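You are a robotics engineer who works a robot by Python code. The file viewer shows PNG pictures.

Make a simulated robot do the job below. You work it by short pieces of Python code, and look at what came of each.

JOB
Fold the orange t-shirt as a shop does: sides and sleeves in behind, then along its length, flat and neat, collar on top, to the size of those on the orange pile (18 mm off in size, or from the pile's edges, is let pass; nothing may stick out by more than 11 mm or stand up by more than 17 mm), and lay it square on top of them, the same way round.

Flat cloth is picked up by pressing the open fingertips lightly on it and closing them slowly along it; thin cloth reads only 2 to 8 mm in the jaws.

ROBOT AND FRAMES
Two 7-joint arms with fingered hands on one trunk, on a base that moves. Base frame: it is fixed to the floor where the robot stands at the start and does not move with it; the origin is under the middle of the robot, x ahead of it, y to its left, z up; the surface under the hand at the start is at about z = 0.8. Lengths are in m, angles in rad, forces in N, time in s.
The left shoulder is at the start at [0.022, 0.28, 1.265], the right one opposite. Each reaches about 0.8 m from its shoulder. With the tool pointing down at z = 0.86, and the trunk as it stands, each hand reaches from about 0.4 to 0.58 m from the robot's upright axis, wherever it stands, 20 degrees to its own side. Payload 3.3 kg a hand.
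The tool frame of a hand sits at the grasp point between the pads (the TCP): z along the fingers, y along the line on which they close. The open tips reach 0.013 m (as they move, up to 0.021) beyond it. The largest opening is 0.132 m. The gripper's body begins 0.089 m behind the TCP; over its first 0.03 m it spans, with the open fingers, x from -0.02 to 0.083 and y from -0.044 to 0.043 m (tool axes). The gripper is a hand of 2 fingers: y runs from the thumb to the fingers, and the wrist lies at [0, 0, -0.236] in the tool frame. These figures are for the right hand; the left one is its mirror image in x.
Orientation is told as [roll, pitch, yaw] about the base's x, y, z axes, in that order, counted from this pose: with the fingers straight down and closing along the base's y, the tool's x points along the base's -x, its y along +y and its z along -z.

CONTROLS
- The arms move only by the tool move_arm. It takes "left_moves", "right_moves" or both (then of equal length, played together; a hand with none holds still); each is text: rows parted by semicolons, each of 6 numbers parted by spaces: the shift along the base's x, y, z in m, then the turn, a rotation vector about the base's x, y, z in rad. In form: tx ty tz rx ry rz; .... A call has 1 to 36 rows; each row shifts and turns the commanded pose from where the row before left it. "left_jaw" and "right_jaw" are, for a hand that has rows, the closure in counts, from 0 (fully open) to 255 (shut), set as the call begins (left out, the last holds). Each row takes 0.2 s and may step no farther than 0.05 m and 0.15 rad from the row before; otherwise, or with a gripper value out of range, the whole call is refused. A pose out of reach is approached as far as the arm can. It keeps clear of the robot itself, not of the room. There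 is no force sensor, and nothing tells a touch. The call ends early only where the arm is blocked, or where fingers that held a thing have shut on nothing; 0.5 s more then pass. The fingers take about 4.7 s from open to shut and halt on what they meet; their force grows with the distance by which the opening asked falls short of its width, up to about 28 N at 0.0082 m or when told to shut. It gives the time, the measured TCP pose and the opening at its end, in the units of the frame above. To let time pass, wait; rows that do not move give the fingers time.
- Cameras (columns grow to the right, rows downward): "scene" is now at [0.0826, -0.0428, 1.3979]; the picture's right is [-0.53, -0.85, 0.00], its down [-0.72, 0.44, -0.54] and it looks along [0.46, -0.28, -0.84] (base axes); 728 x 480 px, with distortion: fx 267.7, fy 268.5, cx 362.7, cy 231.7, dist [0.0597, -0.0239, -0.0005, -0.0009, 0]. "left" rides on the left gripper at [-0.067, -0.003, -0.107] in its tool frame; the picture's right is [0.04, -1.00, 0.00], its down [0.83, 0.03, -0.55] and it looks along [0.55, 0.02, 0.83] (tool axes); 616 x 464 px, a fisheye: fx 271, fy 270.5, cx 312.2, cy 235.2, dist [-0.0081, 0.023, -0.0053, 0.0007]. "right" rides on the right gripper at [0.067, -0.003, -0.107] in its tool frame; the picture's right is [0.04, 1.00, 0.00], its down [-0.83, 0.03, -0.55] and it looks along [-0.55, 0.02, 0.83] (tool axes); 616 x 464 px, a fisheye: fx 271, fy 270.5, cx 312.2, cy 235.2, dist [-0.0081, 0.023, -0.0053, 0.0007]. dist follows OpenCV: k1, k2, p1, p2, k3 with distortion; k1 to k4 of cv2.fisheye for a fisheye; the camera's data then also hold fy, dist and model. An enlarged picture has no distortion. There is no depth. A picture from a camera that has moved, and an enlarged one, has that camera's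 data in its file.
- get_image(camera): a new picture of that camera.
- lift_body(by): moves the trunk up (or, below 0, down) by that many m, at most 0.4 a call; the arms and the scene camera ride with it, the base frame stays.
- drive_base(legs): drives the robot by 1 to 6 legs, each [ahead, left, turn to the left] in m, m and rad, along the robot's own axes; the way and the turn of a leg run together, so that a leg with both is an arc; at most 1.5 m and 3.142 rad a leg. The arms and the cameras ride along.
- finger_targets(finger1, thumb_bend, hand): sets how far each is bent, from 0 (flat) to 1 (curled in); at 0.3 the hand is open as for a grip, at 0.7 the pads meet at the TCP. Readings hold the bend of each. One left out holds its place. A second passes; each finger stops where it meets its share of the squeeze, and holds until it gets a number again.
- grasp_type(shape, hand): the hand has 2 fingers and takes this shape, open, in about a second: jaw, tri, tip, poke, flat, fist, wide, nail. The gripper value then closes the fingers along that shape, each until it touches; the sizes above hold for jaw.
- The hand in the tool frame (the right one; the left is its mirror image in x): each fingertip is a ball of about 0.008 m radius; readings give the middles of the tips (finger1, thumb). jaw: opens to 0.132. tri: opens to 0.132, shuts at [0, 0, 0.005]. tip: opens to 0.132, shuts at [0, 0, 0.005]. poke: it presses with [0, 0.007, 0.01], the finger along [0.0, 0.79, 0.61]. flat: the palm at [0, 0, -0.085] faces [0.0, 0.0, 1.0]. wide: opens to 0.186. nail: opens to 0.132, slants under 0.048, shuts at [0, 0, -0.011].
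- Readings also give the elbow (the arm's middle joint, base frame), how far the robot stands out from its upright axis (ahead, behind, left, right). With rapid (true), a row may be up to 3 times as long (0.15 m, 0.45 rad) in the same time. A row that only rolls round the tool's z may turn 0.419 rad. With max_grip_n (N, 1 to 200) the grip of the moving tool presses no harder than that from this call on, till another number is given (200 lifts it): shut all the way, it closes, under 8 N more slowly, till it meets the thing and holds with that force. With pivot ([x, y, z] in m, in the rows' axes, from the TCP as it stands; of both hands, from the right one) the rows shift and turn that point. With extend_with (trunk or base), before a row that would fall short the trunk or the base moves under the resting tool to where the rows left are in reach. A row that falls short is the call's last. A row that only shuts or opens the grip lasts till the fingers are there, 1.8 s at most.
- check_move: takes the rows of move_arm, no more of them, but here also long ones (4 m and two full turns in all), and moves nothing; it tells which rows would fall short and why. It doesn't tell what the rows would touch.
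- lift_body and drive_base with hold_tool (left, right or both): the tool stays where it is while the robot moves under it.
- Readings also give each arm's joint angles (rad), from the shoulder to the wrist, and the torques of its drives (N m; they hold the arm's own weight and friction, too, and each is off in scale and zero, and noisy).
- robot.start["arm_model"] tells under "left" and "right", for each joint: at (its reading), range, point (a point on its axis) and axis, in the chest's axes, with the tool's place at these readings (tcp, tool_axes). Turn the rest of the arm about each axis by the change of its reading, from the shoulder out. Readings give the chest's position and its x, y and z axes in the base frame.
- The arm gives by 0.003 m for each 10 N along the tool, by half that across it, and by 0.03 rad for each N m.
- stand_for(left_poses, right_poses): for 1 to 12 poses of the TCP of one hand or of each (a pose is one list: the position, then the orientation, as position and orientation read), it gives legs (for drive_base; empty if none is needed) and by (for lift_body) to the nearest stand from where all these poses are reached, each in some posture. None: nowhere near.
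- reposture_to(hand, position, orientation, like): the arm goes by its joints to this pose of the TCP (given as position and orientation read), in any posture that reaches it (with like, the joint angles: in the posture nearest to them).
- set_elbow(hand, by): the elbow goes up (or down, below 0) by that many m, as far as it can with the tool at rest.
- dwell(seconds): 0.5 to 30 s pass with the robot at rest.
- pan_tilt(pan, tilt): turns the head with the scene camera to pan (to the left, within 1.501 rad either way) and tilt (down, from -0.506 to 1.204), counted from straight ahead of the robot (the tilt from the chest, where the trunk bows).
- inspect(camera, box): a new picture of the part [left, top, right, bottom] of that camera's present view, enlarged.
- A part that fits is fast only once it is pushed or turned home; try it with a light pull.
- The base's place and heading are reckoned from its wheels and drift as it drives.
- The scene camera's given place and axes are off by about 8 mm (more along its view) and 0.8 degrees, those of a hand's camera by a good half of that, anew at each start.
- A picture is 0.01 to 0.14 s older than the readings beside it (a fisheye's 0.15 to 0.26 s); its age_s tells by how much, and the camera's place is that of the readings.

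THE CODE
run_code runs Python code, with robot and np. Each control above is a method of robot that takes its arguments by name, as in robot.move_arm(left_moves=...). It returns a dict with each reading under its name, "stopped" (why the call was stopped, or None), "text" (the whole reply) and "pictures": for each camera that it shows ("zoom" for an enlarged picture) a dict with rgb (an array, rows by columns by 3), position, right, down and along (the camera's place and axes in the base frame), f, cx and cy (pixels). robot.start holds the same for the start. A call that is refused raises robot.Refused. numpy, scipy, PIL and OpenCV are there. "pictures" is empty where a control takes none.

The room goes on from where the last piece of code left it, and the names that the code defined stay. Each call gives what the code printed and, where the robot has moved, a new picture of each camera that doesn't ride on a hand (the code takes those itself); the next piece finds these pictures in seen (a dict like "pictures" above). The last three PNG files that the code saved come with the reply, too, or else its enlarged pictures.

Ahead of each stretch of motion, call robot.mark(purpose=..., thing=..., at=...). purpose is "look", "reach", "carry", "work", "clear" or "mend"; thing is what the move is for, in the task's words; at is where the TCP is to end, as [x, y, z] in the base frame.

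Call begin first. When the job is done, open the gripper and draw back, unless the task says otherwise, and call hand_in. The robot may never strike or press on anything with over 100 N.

Request:
begin()

```text
The code runs in /workdir/runs/start0.
clock: 0.0
left_position: [0.3467, -0.0167, 1.0787]
left_orientation: [0.0, 0.0, -0.002]
left_finger_gap: 0.132
left_shape: jaw
left_bend: [0.3, 0.3]
left_fingertips: [[0.0002, 0.0743, 0.005], [-0.0004, -0.0756, 0.0053]]
left_joint angles: [2.157, -0.25, -1.848, 1.382, -1.25, 0.623, -1.487]
left_joint torques: [12.76, 3.93, 5.07, -3.03, 0.0, 0.12, 0.07]
left_elbow: [0.258, 0.182, 1.408]
right_position: [0.3596, -0.3974, 1.0659]
right_orientation: [0.002, 0.002, 0.0]
right_finger_gap: 0.132
right_shape: jaw
right_bend: [0.3, 0.3]
right_fingertips: [[0.0002, 0.0743, 0.0052], [0.0004, -0.0737, 0.0051]]
right_joint angles: [-0.602, 2.36, 0.546, 1.916, -1.126, 0.501, 0.911]
right_joint torques: [10.09, 5.21, 3.89, -2.18, -0.12, -0.04, 0.03]
right_elbow: [0.167, -0.475, 1.428]
trunk travel left (down, up): [-0.546, 0.215]
robot x, y, heading: [-0.0008, 0.0004, -0.004]
stands out: [0.44, 0.29, 0.34, 0.55]
chest position: [0.0067, -0.0026, 1.2641]
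chest axes: [[0.9999, 0.0, -0.0146], [0.0, 1.0, 0.0021], [0.0146, -0.0021, 0.9999]]
head pan, tilt: [-0.555, 0.997]
at 0 s; pictures: scene
```

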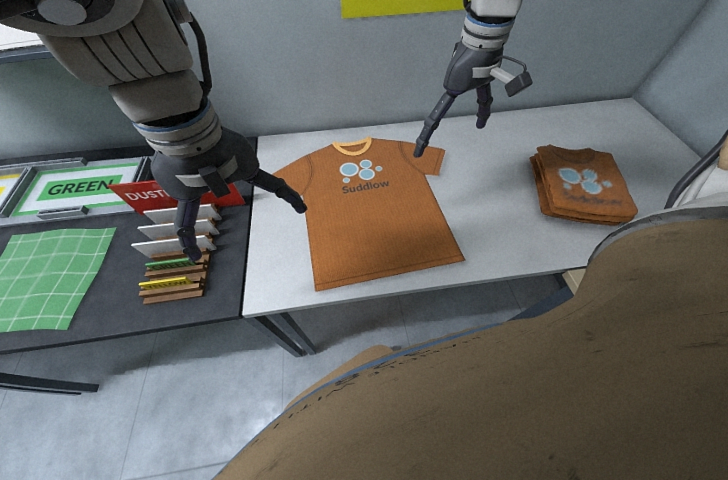

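```python
import json, cv2
from PIL import Image
print({k:v for k,v in robot.start.items() if k not in('pictures','text')})
p=robot.start['pictures']['scene']
print({k:v for k,v in p.items() if k!='rgb'})
z1=robot.inspect(camera='scene',box=[240,110,500,310])
z2=robot.inspect(camera='scene',box=[510,125,660,240])
for z in (z1,z2): print({k:v for k,v in z['pictures']['zoom'].items() if k!='rgb'}, z['pictures']['zoom']['rgb'].shape)
```

```text
{'stopped': None, 'clock': 0.0, 'left_position': [0.3467, -0.0167, 1.0787], 'left_orientation': [0.0, 0.0, -0.002], 'left_finger_gap': 0.132, 'left_shape': 'jaw', 'left_bend': [0.3, 0.3], 'left_fingertips': [[0.0002, 0.0743, 0.005], [-0.0004, -0.0756, 0.0053]], 'left_joint angles': [2.157, -0.25, -1.848, 1.382, -1.25, 0.623, -1.487], 'left_joint torques': [12.76, 3.93, 5.07, -3.03, 0.0, 0.12, 0.07], 'left_elbow': [0.258, 0.182, 1.408], 'right_position': [0.3596, -0.3974, 1.0659], 'right_orientation': [0.002, 0.002, 0.0], 'right_finger_gap': 0.132, 'right_shape': 'jaw', 'right_bend': [0.3, 0.3], 'right_fingertips': [[0.0002, 0.0743, 0.0052], [0.0004, -0.0737, 0.0051]], 'right_joint angles': [-0.602, 2.36, 0.546, 1.916, -1.126, 0.501, 0.911], 'right_joint torques': [10.09, 5.21, 3.89, -2.18, -0.12, -0.04, 0.03], 'right_elbow': [0.167, -0.475, 1.428], 'trunk travel left (down, up)': [-0.546, 0.215], 'robot x, y, heading': [-0.0008, 0.0004, -0.004], 'stands out': [0.44, 0.29, 0.34, 0.55], 'chest position': [0.0067, -0.0026, 1.2641], 'chest axes': [[0.9999, 0.0, -0.0146], [0.0, 1.0, 0.0021], [0.0146, -0.0021, 0.9999]], 'head pan, tilt': [-0.555, 0.997], 'arm_model': {'left': {'at': [2.15775, -0.24976, -1.84883, 1.38178, -1.25035, 0.62291, -1.4872], 'range': [[-1.15192, 2.96706], [-0.40143, 2.56563], [-2.56563, 2.56563], [0.03491, 2.51327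], [-1.46608, 1.46608], [-2.00713, 2.00713], [-3.00197, 3.00197]], 'point': [[0.0156, 0.2168, 0.0005], [0.0156, 0.2829, 0.0003], [0.086, 0.2614, 0.0475], [0.2488, 0.1848, 0.1474], [0.2926, -0.0076, 0.1147], [0.3348, -0.0113, 0.058], [0.3357, -0.0115, 0.003]], 'axis': [[0.0, -1.0, 0.0021], [-0.5567, 0.0018, 0.8307], [-0.8049, 0.2461, -0.54], [0.5917, 0.2643, -0.7616], [-0.799, 0.0666, -0.5977], [0.0846, 0.9964, -0.0021], [-0.0175, 0.0036, 0.9998]], 'slides': [False, False, False, False, False, False, False], 'tcp': [0.3389, -0.0122, -0.1783], 'tool_axes': [[-0.9998, 0.0011, -0.0175], [0.0011, 1.0, -0.0035], [0.0175, -0.0036, -0.9998]]}, 'right': {'at': [-0.60179, 2.36021, 0.54646, 1.91655, -1.12521, 0.50004, 0.91106], 'range': [[-1.15192, 2.96706], [-0.40143, 2.56563], [-2.56563, 2.56563], [0.03491, 2.51327], [-1.46608, 1.46608], [-2.00713, 2.00713], [-3.00197, 3.00197]], 'point': [[0.0156, -0.2115, 0.0014], [0.0156, -0.2776, 0.0015], [0.0506, -0.339, 0.0529], [0.1579, -0.4719, 0.1677], [0.3204, -0.3712, 0.1087], [0.3482, -0.3922, 0.0471], [0.3491, -0.3924, -0.0079]], 'axis': [[0.0, -1.0, 0.0021], [-0.8263, 0.0012, 0.5633], [0.3999, -0.703, 0.5881], [-0.0904, 0.6083, 0.7886], [0.6853, -0.5365, 0.4924], [0.613, 0.79, 0.0075], [0.0163, -0.0032, -0.9999]], 'slides': [False, False, False, False, False, False, False], 'tcp': [0.3521, -0.393, -0.1892], 'tool_axes': [[-0.9999, 0.0002, -0.0163], [0.0003, 1.0, -0.0032], [0.0163, -0.0032, -0.9999]]}}}
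{'position': array([ 0.0826, -0.0428,  1.3979]), 'right': array([-0.5266, -0.8501,  0.    ]), 'down': array([-0.7153,  0.4431, -0.5404]), 'along': array([ 0.4593, -0.2846, -0.8414]), 'f': 267.7, 'cx': 362.7, 'cy': 231.7, 'fy': 268.5, 'dist': array([ 0.0597, -0.0239, -0.0005, -0.0009,  0.    ]), 'model': 'radial', 'age_s': 0.089}
{'position': array([ 0.0826, -0.0428,  1.3979]), 'right': array([-0.5266, -0.8501,  0.    ]), 'down': array([-0.7153,  0.4431, -0.5404]), 'along': array([ 0.4593, -0.2846, -0.8414]), 'f': 648.6, 'cx': 346.3, 'cy': 290.5, 'age_s': 0.089} (479, 728, 3)
{'position': array([ 0.0826, -0.0428,  1.3979]), 'right': array([-0.5266, -0.8501,  0.    ]), 'down': array([-0.7153,  0.4431, -0.5404]), 'along': array([ 0.4593, -0.2846, -0.8414]), 'f': 1140.9, 'cx': -556.4, 'cy': 443.8, 'age_s': 0.089} (479, 728, 3)
at 0 s; pictures: 002_zoom.png, 003_zoom.png
```

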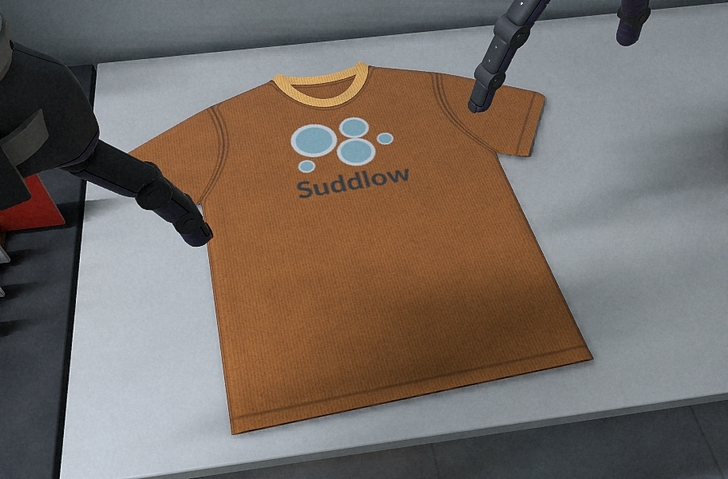

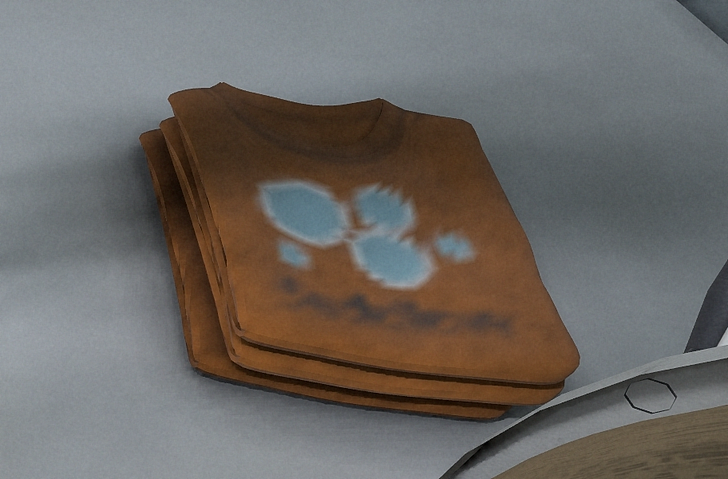

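```python
S0=robot.start['pictures']['scene']
Z1=z1['pictures']['zoom'];Z2=z2['pictures']['zoom']
L0=robot.get_image(camera='left')['pictures']['left']
R0=robot.get_image(camera='right')['pictures']['right']
for n,p in (('L0',L0),('R0',R0)):
    print({k:v for k,v in p.items() if k!='rgb'})
    Image.fromarray(p['rgb']).resize((1232,928),Image.LANCZOS).save(n+'.png')
Image.fromarray(S0['rgb']).resize((1456,960),Image.LANCZOS).save('S0.png')
```

```text
{'position': array([ 0.4125, -0.0196,  1.1863]), 'right': array([-0.0421, -0.9991, -0.0021]), 'down': array([-0.8325,  0.0338,  0.5529]), 'along': array([-0.5524,  0.0249, -0.8332]), 'f': 271.0, 'cx': 312.2, 'cy': 235.2, 'fy': 270.5, 'dist': array([-0.0081,  0.023 , -0.0053,  0.0007]), 'model': 'fisheye', 'age_s': 0.178}
{'position': array([ 0.2926, -0.4006,  1.1736]), 'right': array([-0.0404,  0.9992,  0.0025]), 'down': array([0.8333, 0.0324, 0.5518]), 'along': array([ 0.5513,  0.0244, -0.834 ]), 'f': 271.0, 'cx': 312.2, 'cy': 235.2, 'fy': 270.5, 'dist': array([-0.0081,  0.023 , -0.0053,  0.0007]), 'model': 'fisheye', 'age_s': 0.224}
at 0 s; pictures: L0.png, R0.png, S0.png
```

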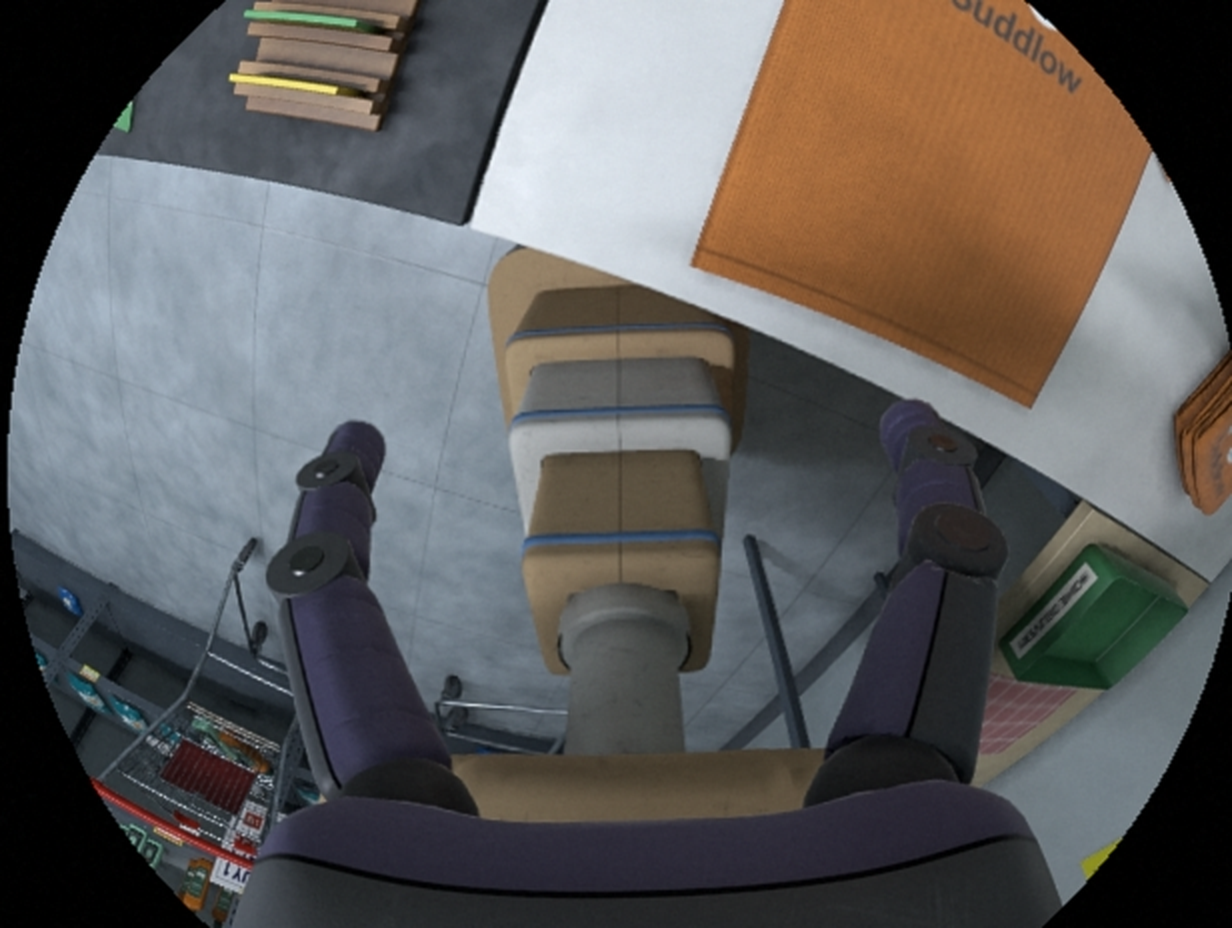

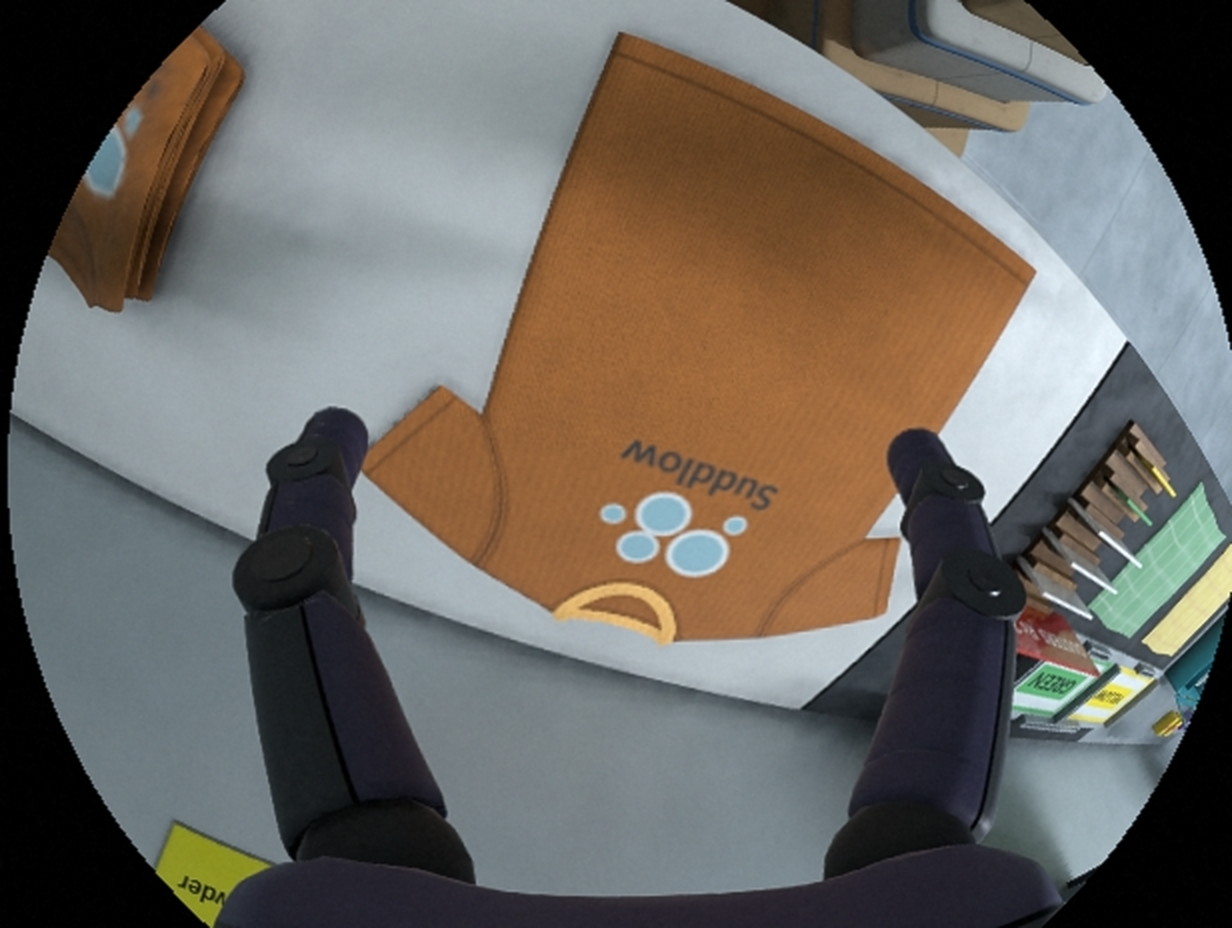

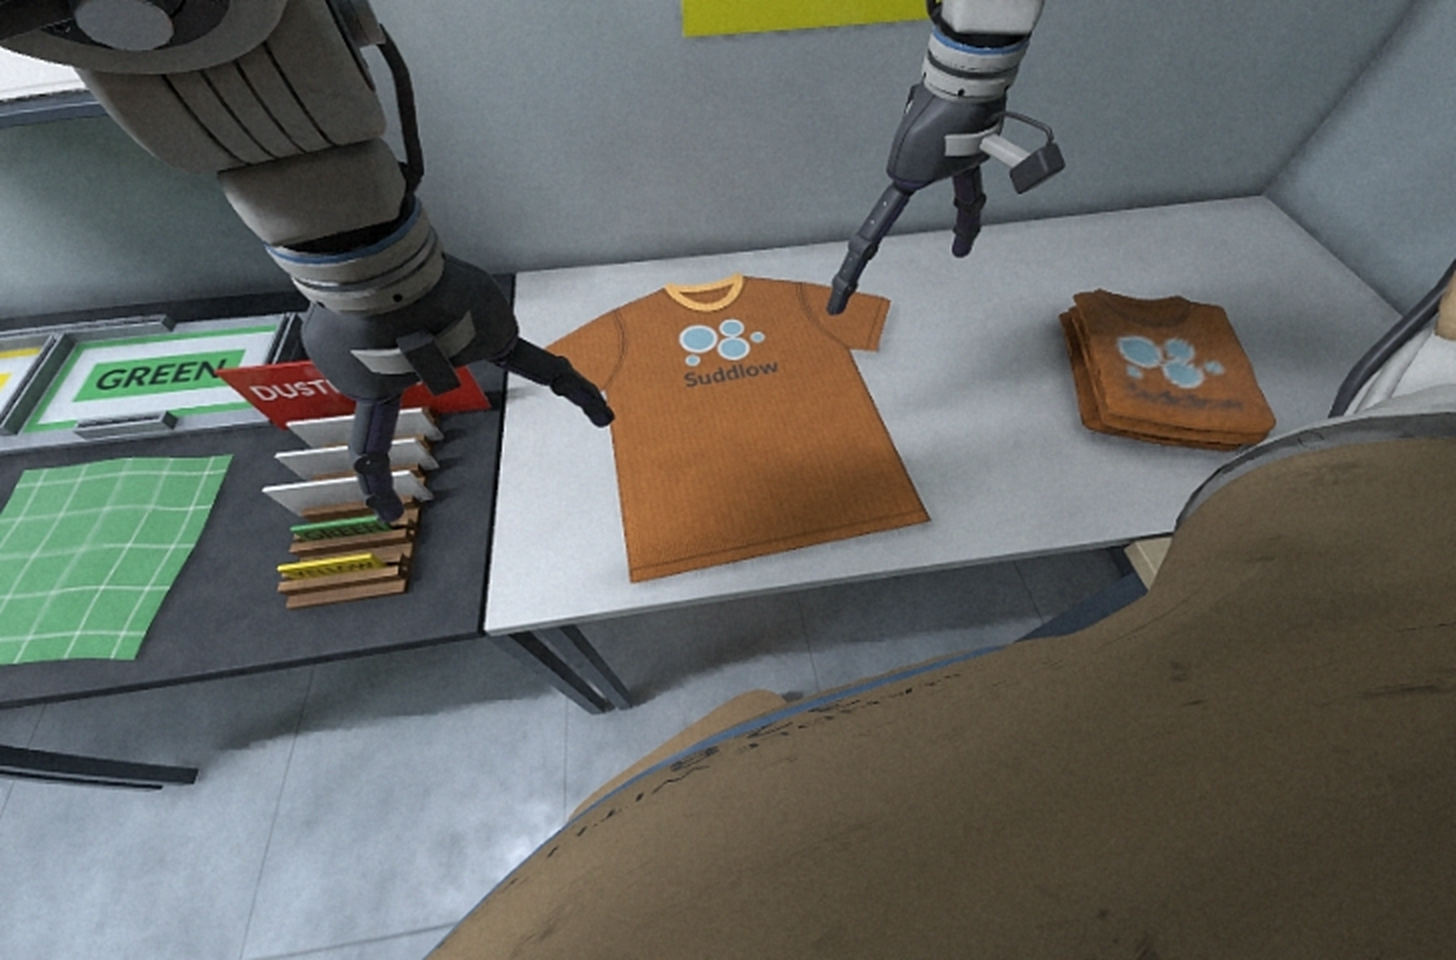

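```python
def KD(p):
    K=np.array([[p['f'],0,p['cx']],[0,p.get('fy',p['f']),p['cy']],[0,0,1.]])
    return K,p.get('dist',None),p.get('model',None)
def Rm(p): return np.array([p['right'],p['down'],p['along']],float)
def ray(p,uv):
    K,D,m=KD(p); uv=np.array(uv,float).reshape(-1,1,2)
    if m=='fisheye': n=cv2.fisheye.undistortPoints(uv,K,np.array(D,float).reshape(4,1))
    elif m=='radial': n=cv2.undistortPoints(uv,K,np.array(D,float))
    else: n=cv2.undistortPoints(uv,K,None)
    n=n.reshape(-1,2); d=np.c_[n,np.ones(len(n))]@Rm(p)
    return d/np.linalg.norm(d,axis=1)[:,None]
def onz(p,uv,z):
    d=ray(p,uv); o=np.array(p['position'],float)
    return o+d*((z-o[2])/d[:,2])[:,None]
def proj(p,P):
    K,D,m=KD(p); P=np.array(P,float).reshape(-1,3)
    c=(P-np.array(p['position']))@Rm(p).T
    if m=='fisheye':
        r=np.hypot(c[:,0],c[:,1]); th=np.arctan2(r,c[:,2])
        td=th*(1+D[0]*th**2+D[1]*th**4+D[2]*th**6+D[3]*th**8)
        x=c[:,0]/np.maximum(r,1e-9)*td;y=c[:,1]/np.maximum(r,1e-9)*td
    else:
        zz=np.where(c[:,2]>1e-3,c[:,2],1e-3)
        x=c[:,0]/zz;y=c[:,1]/zz
        if m=='radial':
            r2=x*x+y*y; r2=np.minimum(r2,3.2); k=1+D[0]*r2+D[1]*r2**2+D[4]*r2**3
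            x,y=x*k+2*D[2]*x*y+D[3]*(r2+2*x*x), y*k+D[2]*(r2+2*y*y)+2*D[3]*x*y
    return np.c_[K[0,0]*x+K[0,2],K[1,1]*y+K[1,2]]
def tri(obs):
    A=np.zeros((3,3));b=np.zeros(3);ds=[]
    for p,uv in obs:
        d=ray(p,uv)[0];o=np.array(p['position'],float);M=np.eye(3)-np.outer(d,d);A+=M;b+=M@o;ds.append((M,o))
    X=np.linalg.solve(A,b)
    return X,[round(float(np.linalg.norm(M@(X-o))),4) for M,o in ds]
np.set_printoptions(precision=4,suppress=True)
h=lambda u,v:((u-0.5)/2,(v-0.5)/2)
print('hemL',tri([(Z1,(232,434)),(L0,h(692,266)),(R0,h(1036,272))]))
print('hemR',tri([(Z1,(593,359)),(L0,h(1032,408)),(R0,h(619,32))]))
print('pitR',tri([(Z1,(497,153)),(R0,h(484,412))]))
print('slvRlow',tri([(Z1,(531,156)),(R0,h(441,385))]))
print('bubble',tri([(Z1,(314,140)),(R0,h(697,553))]))
print('tablecorner',tri([(S0,h(486,630)),(L0,h(471,226)),(R0,h(1127,343))]))
for z in (0.8,):
  print(onz(Z1,[(232,434),(593,359),(497,153),(531,156),(545,95),(433,72),(365,63),(274,77),(213,105),(202,205)],z))
  print(onz(R0,[h(1036,272),h(619,32),h(484,412),h(441,385),h(362,468),h(474,564),h(554,617),h(668,645),h(760,636),h(886,615),h(899,538),h(866,538)],z))
  print('table',onz(S0,[h(486,630),h(1170,532),h(515,274),h(1263,196),h(1400,315)],z))
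```

```text
hemL (array([ 0.3285, -0.0635,  0.8038]), [0.003, 0.0026, 0.0021])
hemR (array([ 0.2077, -0.4111,  0.7979]), [0.0062, 0.0044, 0.0043])
pitR (array([ 0.4712, -0.4967,  0.8254]), [0.0033, 0.0033])
slvRlow (array([ 0.4477, -0.5284,  0.825 ]), [0.0052, 0.0052])
bubble (array([ 0.6118, -0.3227,  0.8177]), [0.0009, 0.0009])
tablecorner (array([0.3678, 0.0926, 0.8009]), [0.004, 0.0025, 0.0028])
[[ 0.3276 -0.0657  0.8   ]
 [ 0.2047 -0.4162  0.8   ]
 [ 0.4845 -0.5167  0.8   ]
 [ 0.4578 -0.5499  0.8   ]
 [ 0.5352 -0.6408  0.8   ]
 [ 0.6538 -0.5393  0.8   ]
 [ 0.7201 -0.4689  0.8   ]
 [ 0.7615 -0.3453  0.8   ]
 [ 0.7547 -0.2488  0.8   ]
 [ 0.6033 -0.1623  0.8   ]]
[[ 0.3285 -0.0572  0.8   ]
 [ 0.2076 -0.4068  0.8   ]
 [ 0.488  -0.5032  0.8   ]
 [ 0.4646 -0.5365  0.8   ]
 [ 0.5456 -0.6246  0.8   ]
 [ 0.6539 -0.5318  0.8   ]
 [ 0.7257 -0.4563  0.8   ]
 [ 0.7682 -0.3328  0.8   ]
 [ 0.7538 -0.2308  0.8   ]
 [ 0.7268 -0.0816  0.8   ]
 [ 0.6097 -0.1116  0.8   ]
 [ 0.6093 -0.1505  0.8   ]]
table [[ 0.364   0.0911  0.8   ]
 [ 0.0467 -0.6461  0.8   ]
 [ 0.9177 -0.1428  0.8   ]
 [ 0.3838 -1.4021  0.8   ]
 [ 0.0897 -1.2789  0.8   ]]
at 0 s; pictures: none, as the robot has not moved
```

```python
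from PIL import ImageDraw
def top(p,c,yaw,w,hh,z,s=1000,grid=0.05,name=None):
    # image up = direction yaw ; a = ahead coordinate, b = left coordinate, about centre c
    ea=np.array([np.cos(yaw),np.sin(yaw),0]);eb=np.array([-np.sin(yaw),np.cos(yaw),0])
    W,H=int(w*s),int(hh*s)
    uu,vv=np.meshgrid(np.arange(W),np.arange(H))
    a=(H/2-vv)/s;b=(W/2-uu)/s
    P=np.array([c[0],c[1],z])+a[...,None]*ea+b[...,None]*eb
    uv=proj(p,P.reshape(-1,3)).reshape(H,W,2).astype(np.float32)
    im=cv2.remap(p['rgb'],uv[...,0],uv[...,1],cv2.INTER_CUBIC)
    I=Image.fromarray(im)
    if grid:
        d=ImageDraw.Draw(I,'RGBA')
        for k in range(-40,41):
            x=W/2-k*grid*s;y=H/2-k*grid*s
            if 0<=x<W: d.line([(x,0),(x,H)],fill=(0,255,255,70 if k else 160));d.text((x+2,2),'%.2f'%(k*grid),fill=(255,255,0,255))
            if 0<=y<H: d.line([(0,y),(W,y)],fill=(0,255,255,70 if k else 160));d.text((2,y+2),'%.2f'%(k*grid),fill=(255,255,0,255))
    if name: I.save(name)
    return I
TY=np.radians(-23.3)
top(S0,(0.35,-0.6),TY,1.6,0.8,0.8,s=900,name='t1.png')
top(R0,(0.35,-0.6),TY,1.6,0.8,0.8,s=900,name='t2.png')
top(Z2,(0.27,-0.85),TY,0.4,0.4,0.84,s=2000,name='t3.png')
```

```text
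at 0 s; pictures: t1.png, t2.png, t3.png
```

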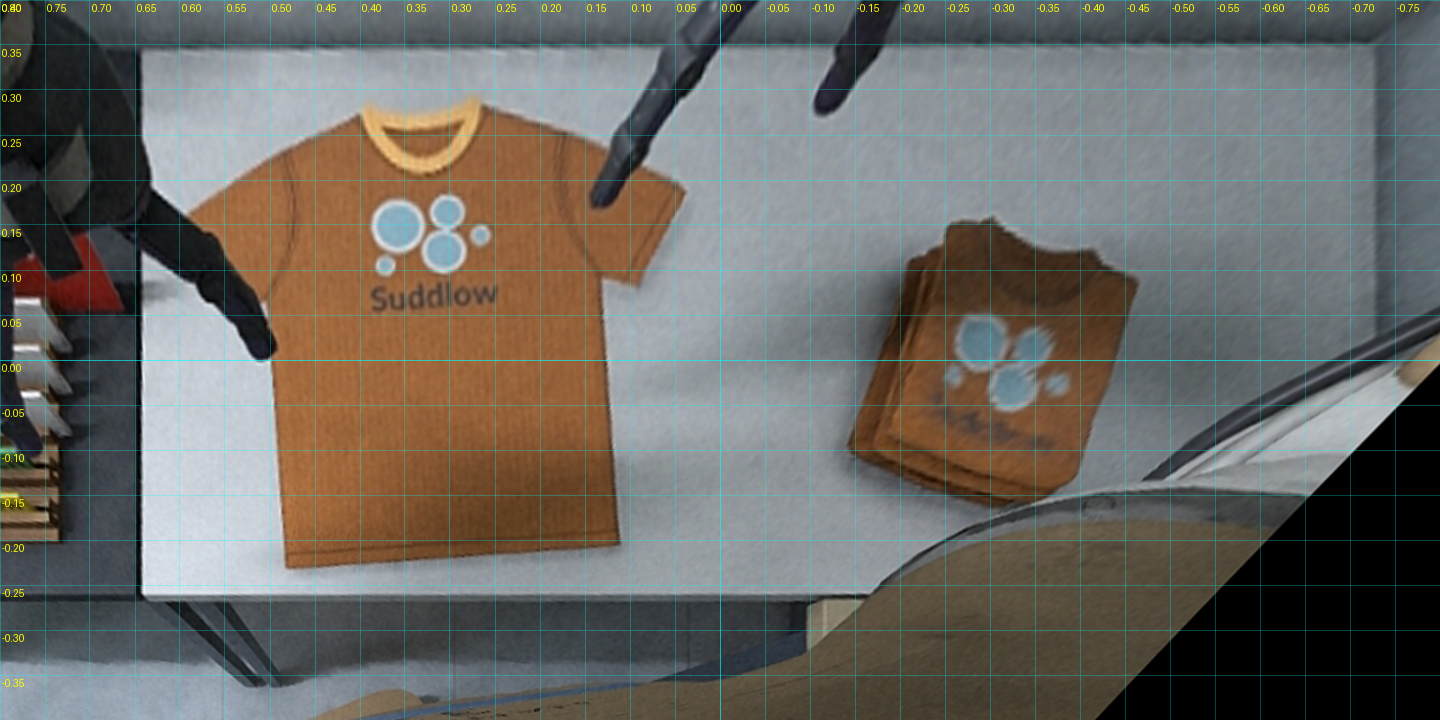

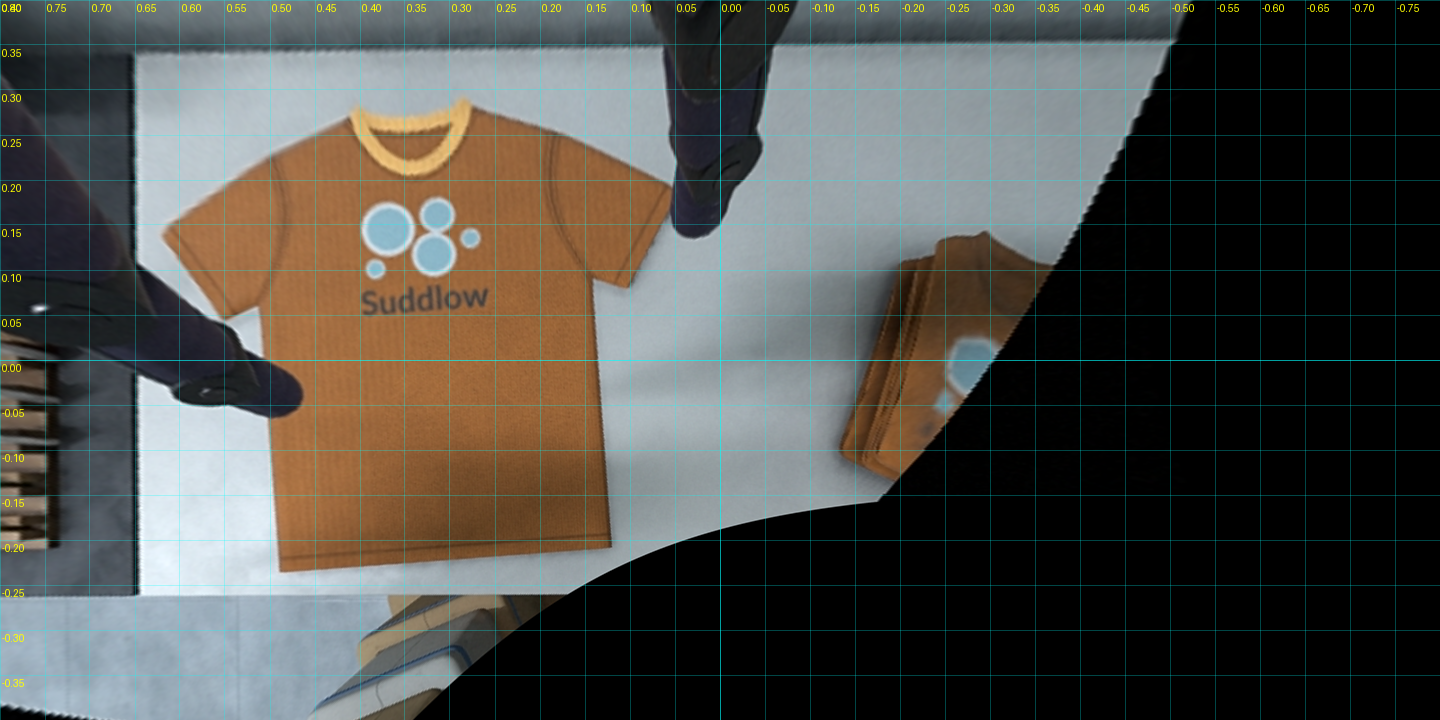

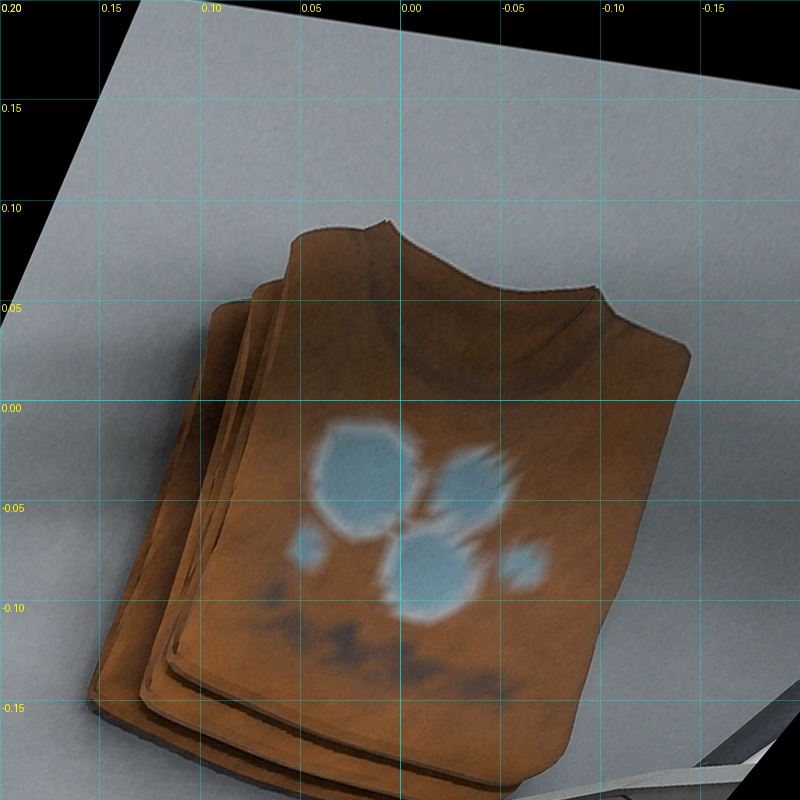

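```python
a=robot.inspect(camera='scene',box=[315,122,405,182])
b=robot.inspect(camera='right',box=[260,265,360,340])
c=robot.inspect(camera='left',box=[320,90,440,180])
```

```text
at 0 s; pictures: 006_zoom.png, 007_zoom.png, 008_zoom.png
```

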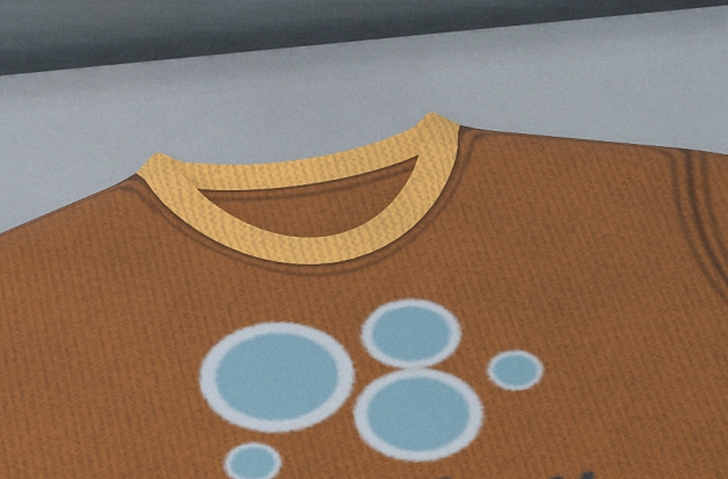

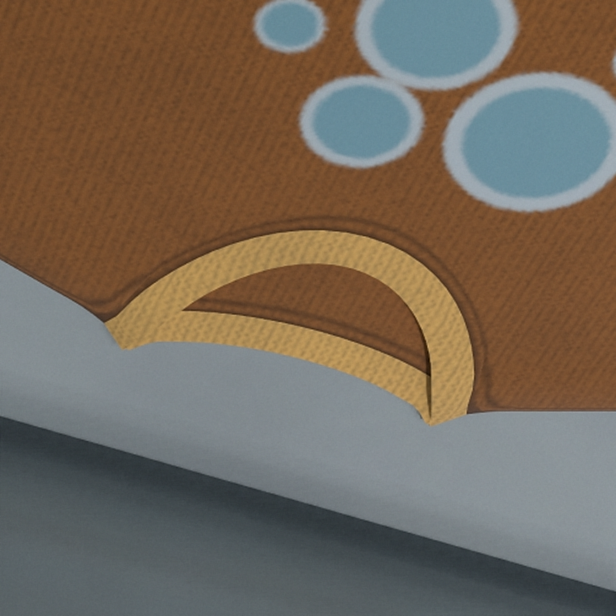

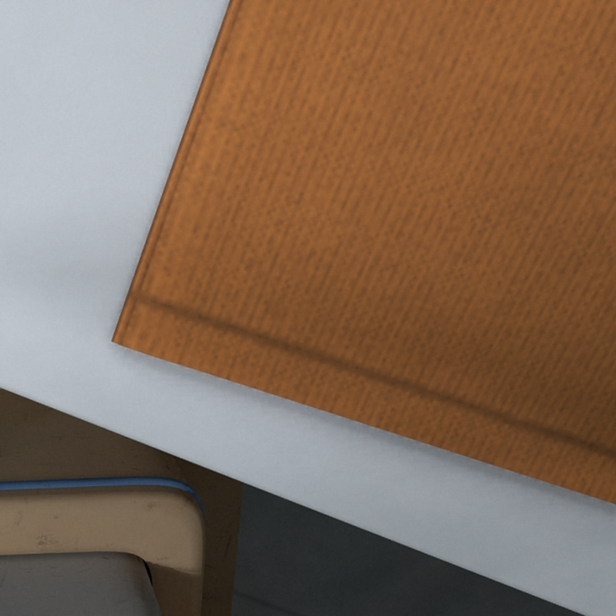

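```python
a=robot.inspect(camera='scene',box=[300,250,380,303])
b=robot.inspect(camera='scene',box=[420,235,480,275])
c=robot.inspect(camera='right',box=[10,5,150,165])
ZR=c['pictures']['zoom']
```

```text
at 0 s; pictures: 009_zoom.png, 010_zoom.png, 011_zoom.png
```

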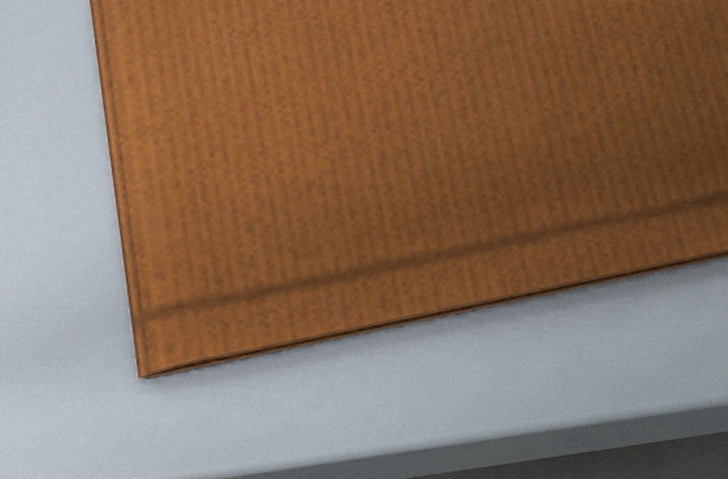

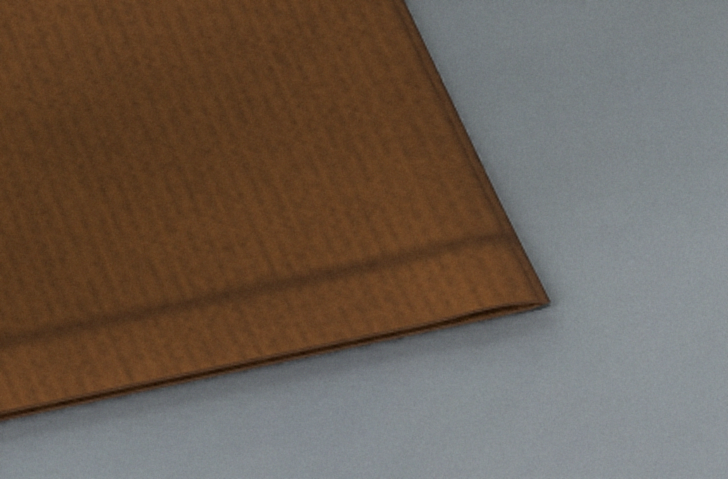

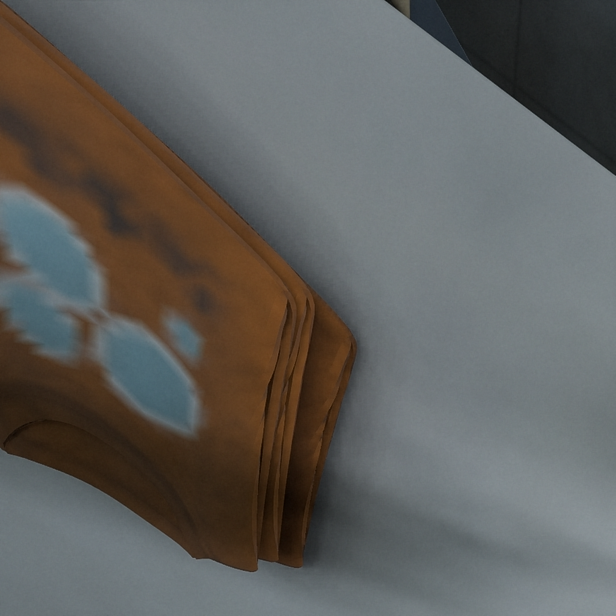

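```python
import time,os
print(os.cpu_count())
from scipy.spatial.transform import Rotation as Rot
AM=robot.start['arm_model']
for hnd in('left','right'):
    P=np.array(AM[hnd]['point']);print(np.linalg.norm(P[3]-P[1]),np.linalg.norm(P[5]-P[3]),np.linalg.norm(np.array(AM[hnd]['tcp'])-P[5]))
# column and base
print('col1',tri([(L0,h(728,330)),(R0,h(812,45))]))
print('base L0 z=.25',onz(L0,[h(490,270),h(520,247),h(745,330)],0.25),onz(L0,[h(490,270),h(520,247),h(745,330)],0.35))
print('base R0',onz(R0,[h(965,150)],0.25),onz(S0,[h(750,690),h(785,698),h(580,795)],0.25))
print('side table',tri([(S0,h(1127,545)),(L0,h(1085,503))]))
r=robot.stand_for(left_poses=[[0.75,-0.28,0.81,0,0,0]],right_poses=[[0.7,-0.5,0.81,0,0,0]]);print(r['text'])
r=robot.check_move(right_moves='0.1 0 -0.25 0 0 0; 0.05 0 0 0 0 0;0.05 0 0 0 0 0;0.05 0 0 0 0 0;0.05 0 0 0 0 0');print(r['text'])
```

```text
2
0.292650405774535 0.23204217289105014 0.23633728017390737
0.29261616496700926 0.23897811615292308 0.23633353549591732
col1 (array([ 0.1252, -0.1608,  0.4065]), [0.0201, 0.0201])
base L0 z=.25 [[ 0.2264  0.2279  0.25  ]
 [ 0.2627  0.1696  0.25  ]
 [ 0.0924 -0.2241  0.25  ]] [[ 0.2462  0.2014  0.35  ]
 [ 0.2787  0.1494  0.35  ]
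 [ 0.1266 -0.2023  0.35  ]]
base R0 [[0.1858 0.2103 0.25  ]] [[ 0.2303 -0.191   0.25  ]
 [ 0.1819 -0.2419  0.25  ]
 [ 0.2474  0.1631  0.25  ]]
side table (array([ 0.0586, -0.6126,  0.7661]), [0.0058, 0.0058])
legs: None
by: None
right hand would fall short: row 1, 2, 3, 4, 5 (row 1: joint 1, 2 at its end (1 is at the shoulder); short by 0.091 m and 0.0 rad; no clear posture reaches the last pose from here; it does with the base 0.2 m ahead and 0.0 to the left; with extend_with the robot looks for a place from which the rows are in reach)
right fingertips at the last pose, as now bent (base frame): [[0.658, -0.322, 0.813], [0.658, -0.47, 0.813]]
at 0 s; pictures: scene
```

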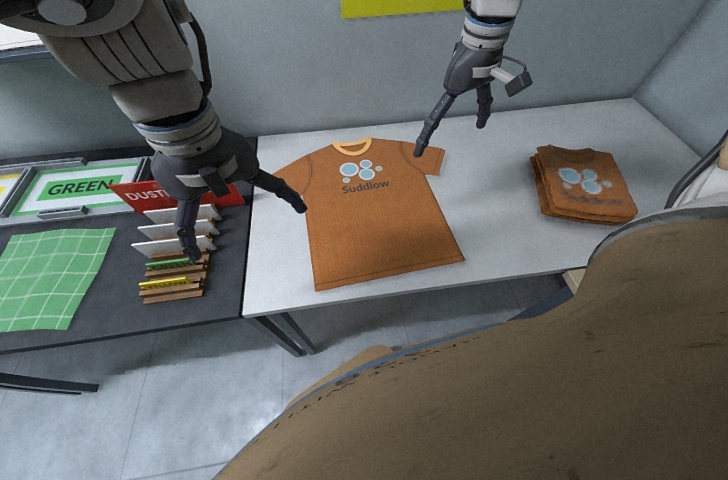

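```python
def rotm(ax,a):
    x,y,z=ax;c=np.cos(a);s=np.sin(a);C=1-c
    return np.array([[c+x*x*C,x*y*C-z*s,x*z*C+y*s],[y*x*C+z*s,c+y*y*C,y*z*C-x*s],[z*x*C-y*s,z*y*C+x*s,c+z*z*C]])
ARM={}
for hnd in('left','right'):
    m=AM[hnd];ax=np.array(m['axis']);ax/=np.linalg.norm(ax,axis=1)[:,None]
    U,_,V=np.linalg.svd(np.array(m['tool_axes']).T)
    ARM[hnd]=dict(q0=np.array(m['at']),rng=np.array(m['range']),pt=np.array(m['point']),ax=ax,tcp=np.array(m['tcp']),R=U@V)
def fk(hnd,q):
    m=ARM[hnd];R=np.eye(3);t=np.zeros(3);pts=[];axs=[]
    for i in range(7):
        pts.append(R@m['pt'][i]+t);axs.append(R@m['ax'][i])
        Ri=rotm(m['ax'][i],q[i]-m['q0'][i]);ti=m['pt'][i]-Ri@m['pt'][i]
        t=R@ti+t;R=R@Ri
    return R@m['tcp']+t,R@m['R'],np.array(pts),np.array(axs)
for hnd in('left','right'):
    p,R,pts,axs=fk(hnd,np.zeros(7));print(hnd,p,'\n',R,'\n',np.c_[pts,axs])
```

```text
left [ 0.0184  0.2812 -0.796 ] 
 [[-0.      1.      0.0036]
 [ 1.      0.     -0.0022]
 [-0.0022  0.0036 -1.    ]] 
 [[ 0.0156  0.2168  0.0005  0.     -1.      0.0021]
 [ 0.0155  0.2829  0.0004  1.      0.0001  0.0035]
 [ 0.0158  0.2827 -0.087  -0.0035  0.0022  1.    ]
 [ 0.0449  0.2823 -0.2908  0.     -1.      0.0022]
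 [ 0.0173  0.2819 -0.4889  1.      0.      0.0036]
 [ 0.0175  0.2817 -0.5597  0.     -1.      0.0022]
 [ 0.0178  0.2816 -0.6147 -0.0036  0.0022  1.    ]]
right [ 0.0183 -0.2794 -0.7949] 
 [[-0.0001  1.      0.0034]
 [ 1.      0.0001 -0.0022]
 [-0.0022  0.0034 -1.    ]] 
 [[ 0.0156 -0.2115  0.0014  0.     -1.      0.0021]
 [ 0.0156 -0.2776  0.0015 -1.      0.     -0.0034]
 [ 0.016  -0.2778 -0.0859  0.0034 -0.0021 -1.    ]
 [ 0.0449 -0.2783 -0.2896  0.0001 -1.      0.0021]
 [ 0.0173 -0.2787 -0.4878 -1.     -0.0001 -0.0034]
 [ 0.0176 -0.2789 -0.5586  0.0001 -1.      0.0022]
 [ 0.0177 -0.279  -0.6136  0.0034 -0.0022 -1.    ]]
at 0 s; pictures: none, as the robot has not moved
```

```python
a=robot.inspect(camera='left',box=[220,100,400,400]);ZLc=a['pictures']['zoom']
b=robot.inspect(camera='right',box=[360,0,570,100]);ZRc=b['pictures']['zoom']
c=robot.inspect(camera='left',box=[360,200,616,420]);ZLs=c['pictures']['zoom']
```

```text
at 0 s; pictures: 015_zoom.png, 016_zoom.png, 017_zoom.png
```

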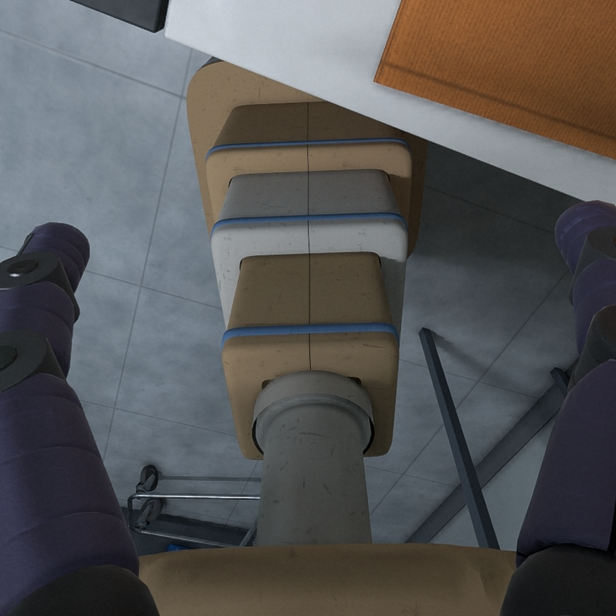

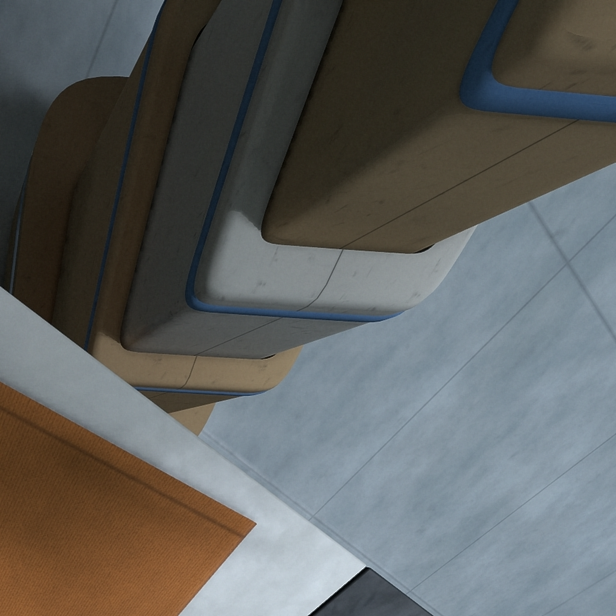

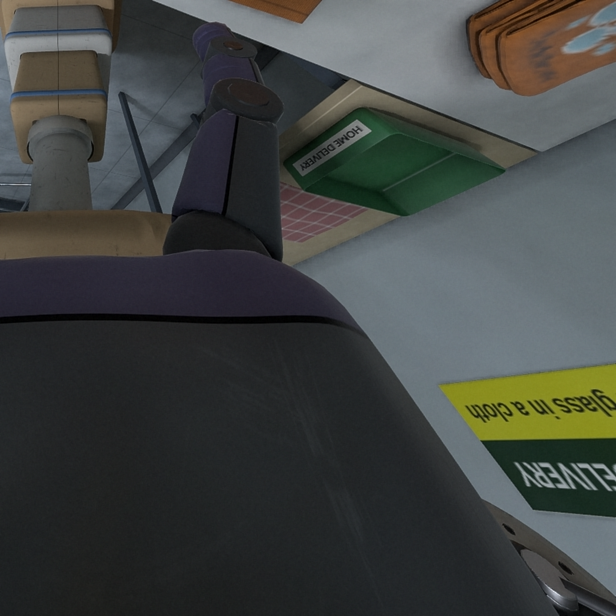

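```python
print('seg1 stripe',tri([(ZLc,(307,143)),(ZRc,(183,390))]))
print('seg2 foot',tri([(ZLc,(307,171)),(ZRc,(196,356))]))
print('seg2 stripe',tri([(ZLc,(308,218)),(ZRc,(298,314))]))
print('seg3 foot',tri([(ZLc,(309,254)),(ZRc,(342,249))]))
print('seg3 stripe',tri([(ZLc,(309,330)),(ZRc,(598,112))]))
def onx(p,uv,x):
    d=ray(p,uv);o=np.array(p['position']);return o+d*((x-o[0])/d[:,0])[:,None]
print(onz(ZLc,[(206,160),(412,155)],0.45),onz(ZLc,[(211,235),(408,232)],0.62),onz(ZLc,[(222,345),(399,342),(245,455),(388,455)],0.82))
for x in(0.1,0.13,0.16):print(x,onx(ZLc,[(310,545),(310,590),(140,555),(515,550)],x))
print('side',onz(ZLs,[(352,80),(281,133),(537,152),(300,265)],0.77))
print('legs',onz(S0,[h(600,710),h(632,705),h(195,780)],0.0), onz(ZLc,[(424,330),(560,372),(150,480)],0.0))
```

```text
seg1 stripe (array([0.1708, 0.0017, 0.4732]), [0.0033, 0.0033])
seg2 foot (array([0.1285, 0.0032, 0.4751]), [0.0011, 0.0011])
seg2 stripe (array([ 0.1333, -0.0001,  0.6496]), [0.0027, 0.0027])
seg3 foot (array([0.0928, 0.0001, 0.6691]), [0.0015, 0.0015])
seg3 stripe (array([ 0.0943, -0.0014,  0.8191]), [0.0015, 0.0015])
[[ 0.1451  0.1662  0.45  ]
 [ 0.1397 -0.1663  0.45  ]] [[ 0.1004  0.1343  0.62  ]
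 [ 0.0941 -0.135   0.62  ]] [[ 0.0802  0.0895  0.82  ]
 [ 0.0769 -0.0939  0.82  ]
 [-0.1053  0.0881  0.82  ]
 [-0.1123 -0.0912  0.82  ]]
0.1 [[ 0.1    -0.0044  1.0319]
 [ 0.1    -0.0046  1.0576]
 [ 0.1     0.1039  1.036 ]
 [ 0.1    -0.132   1.0373]]
0.13 [[ 0.13   -0.0058  1.0467]
 [ 0.13   -0.006   1.07  ]
 [ 0.13    0.092   1.0504]
 [ 0.13   -0.1212  1.0516]]
0.16 [[ 0.16   -0.0073  1.0615]
 [ 0.16   -0.0074  1.0823]
 [ 0.16    0.0802  1.0649]
 [ 0.16   -0.1104  1.0659]]
side [[ 0.0638 -0.5961  0.77  ]
 [-0.0917 -0.5206  0.77  ]
 [-0.1886 -1.1901  0.77  ]
 [-0.8952 -0.9335  0.77  ]]
legs [[0.4146 0.1024 0.    ]
 [0.3839 0.0336 0.    ]
 [0.7592 0.9041 0.    ]] [[-0.6247 -0.3391  0.    ]
 [-0.8378 -0.8323  0.    ]
 [-1.4208  0.7558  0.    ]]
at 0 s; pictures: none, as the robot has not moved
```

```python
import shutil
print(shutil.which('gcc'),shutil.which('cc'),shutil.which('g++'),shutil.which('clang'))
R_DOWN=np.diag([-1.,1,-1])
def Rrpy(o): return Rot.from_euler('xyz',o).as_matrix()@R_DOWN
def rpy(R): return Rot.from_matrix(R@R_DOWN.T).as_euler('xyz')
def logm(R):
    return Rot.from_matrix(R).as_rotvec()
def ik(hnd,p,R,q,iters=60,marg=0.03):
    m=ARM[hnd];lo=m['rng'][:,0]+marg;hi=m['rng'][:,1]-marg;q=np.clip(q.copy(),lo,hi)
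    for it in range(iters):
        pp,RR,pts,axs=fk(hnd,q)
        e=np.r_[p-pp,0.3*logm(R@RR.T)]
        if np.linalg.norm(e)<5e-4: return q,True
        J=np.r_[np.cross(axs,pp-pts).T,0.3*axs.T]
        free=np.ones(7,bool)
        for k in range(3):
            Jf=J*free
            dq=Jf.T@np.linalg.solve(Jf@Jf.T+1e-4*np.eye(6)+0.02*(e@e)*np.eye(6),e)
            bad=((q<=lo+1e-9)&(dq<0))|((q>=hi-1e-9)&(dq>0))
            if not (bad&free).any():break
            free&=~bad
        n=np.abs(dq).max()
        if n>0.4:dq*=0.4/n
        q=np.clip(q+dq,lo,hi)
    return q,False
rng=np.random.default_rng(0)
def ik_any(hnd,p,R,n=8,seeds=()):
    m=ARM[hnd];out=[]
    for q in list(seeds)+[rng.uniform(m['rng'][:,0],m['rng'][:,1]) for _ in range(n)]:
        q,ok=ik(hnd,p,R,q,40)
        if ok: return q
    return None
t=time.time()
for sh in(1.265,1.12):
  for tilt in(0,25,45):
    print('shoulder z',sh,'tilt',tilt,' cols y=0.4..-0.7')
    last=[ARM['right']['q0']]
    for x in np.arange(0.7,0.19,-0.1):
        s=''
        for y in np.arange(0.3,-0.71,-0.1):
            az=np.arctan2(y+0.28,x-0.016);r=np.hypot(y+0.28,x-0.016)
            if r>0.57+0.236*np.sin(np.radians(tilt)): s+=' .';continue
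            R=rotm([0,0,1],az)@rotm([0,1,0],-np.radians(tilt))@R_DOWN
            q=ik_any('right',np.array([x,y,0.805-sh]),R,5,last)
            if q is not None:last=[q]
            s+=' #' if q is not None else ' -'
        print('%.2f'%x,s)
print(time.time()-t)
```

```text
None None None None
shoulder z 1.265 tilt 0  cols y=0.4..-0.7
0.70  . . . . . . . . . . .
0.60  . . . . . . . . . . .
0.50  . . . - # # # # - . .
0.40  . . - # # # # # # # -
0.30  . - - # # # # # # # #
0.20  . - - # # # # # # # #
shoulder z 1.265 tilt 25  cols y=0.4..-0.7
0.70  . . . . . . . . . . .
0.60  . . . - - # # # - - .
0.50  . . - # # # # # # # -
0.40  . - # # # # # # # # #
0.30  - - # # # # # # # # #
0.20  - # # # # # # # # # #
shoulder z 1.265 tilt 45  cols y=0.4..-0.7
0.70  . . . . - - - - - . .
0.60  . . - # # # # # # - -
0.50  . - # # # # # # # # #
0.40  - # # # # # # # # # #
0.30  - # # # # # # # # # #
0.20  - # # # # # # # # # #
shoulder z 1.12 tilt 0  cols y=0.4..-0.7
0.70  . . . . . . . . . . .
0.60  . . . . . . . . . . .
0.50  . . . - # # # # - . .
0.40  . . - # # # # # # # -
0.30  . - - # # # # # # # #
0.20  . - - # # - - # # # #
shoulder z 1.12 tilt 25  cols y=0.4..-0.7
0.70  . . . . . . . . . . .
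0.60  . . . - # # # # # - .
0.50  . . - # # # # # # # #
0.40  . - # # # # # # # # #
0.30  - - # # # - - - # # #
0.20  - - # # - - - - - # #
shoulder z 1.12 tilt 45  cols y=0.4..-0.7
0.70  . . . . # # # # - . .
0.60  . . # # # # # # # # -
0.50  . - # # # # # # # # #
0.40  - # # # # # # # # # #
0.30  - # # # - - - - # # #
0.20  - # # - - - - - - # #
4.358912706375122
at 0 s; pictures: none, as the robot has not moved
```

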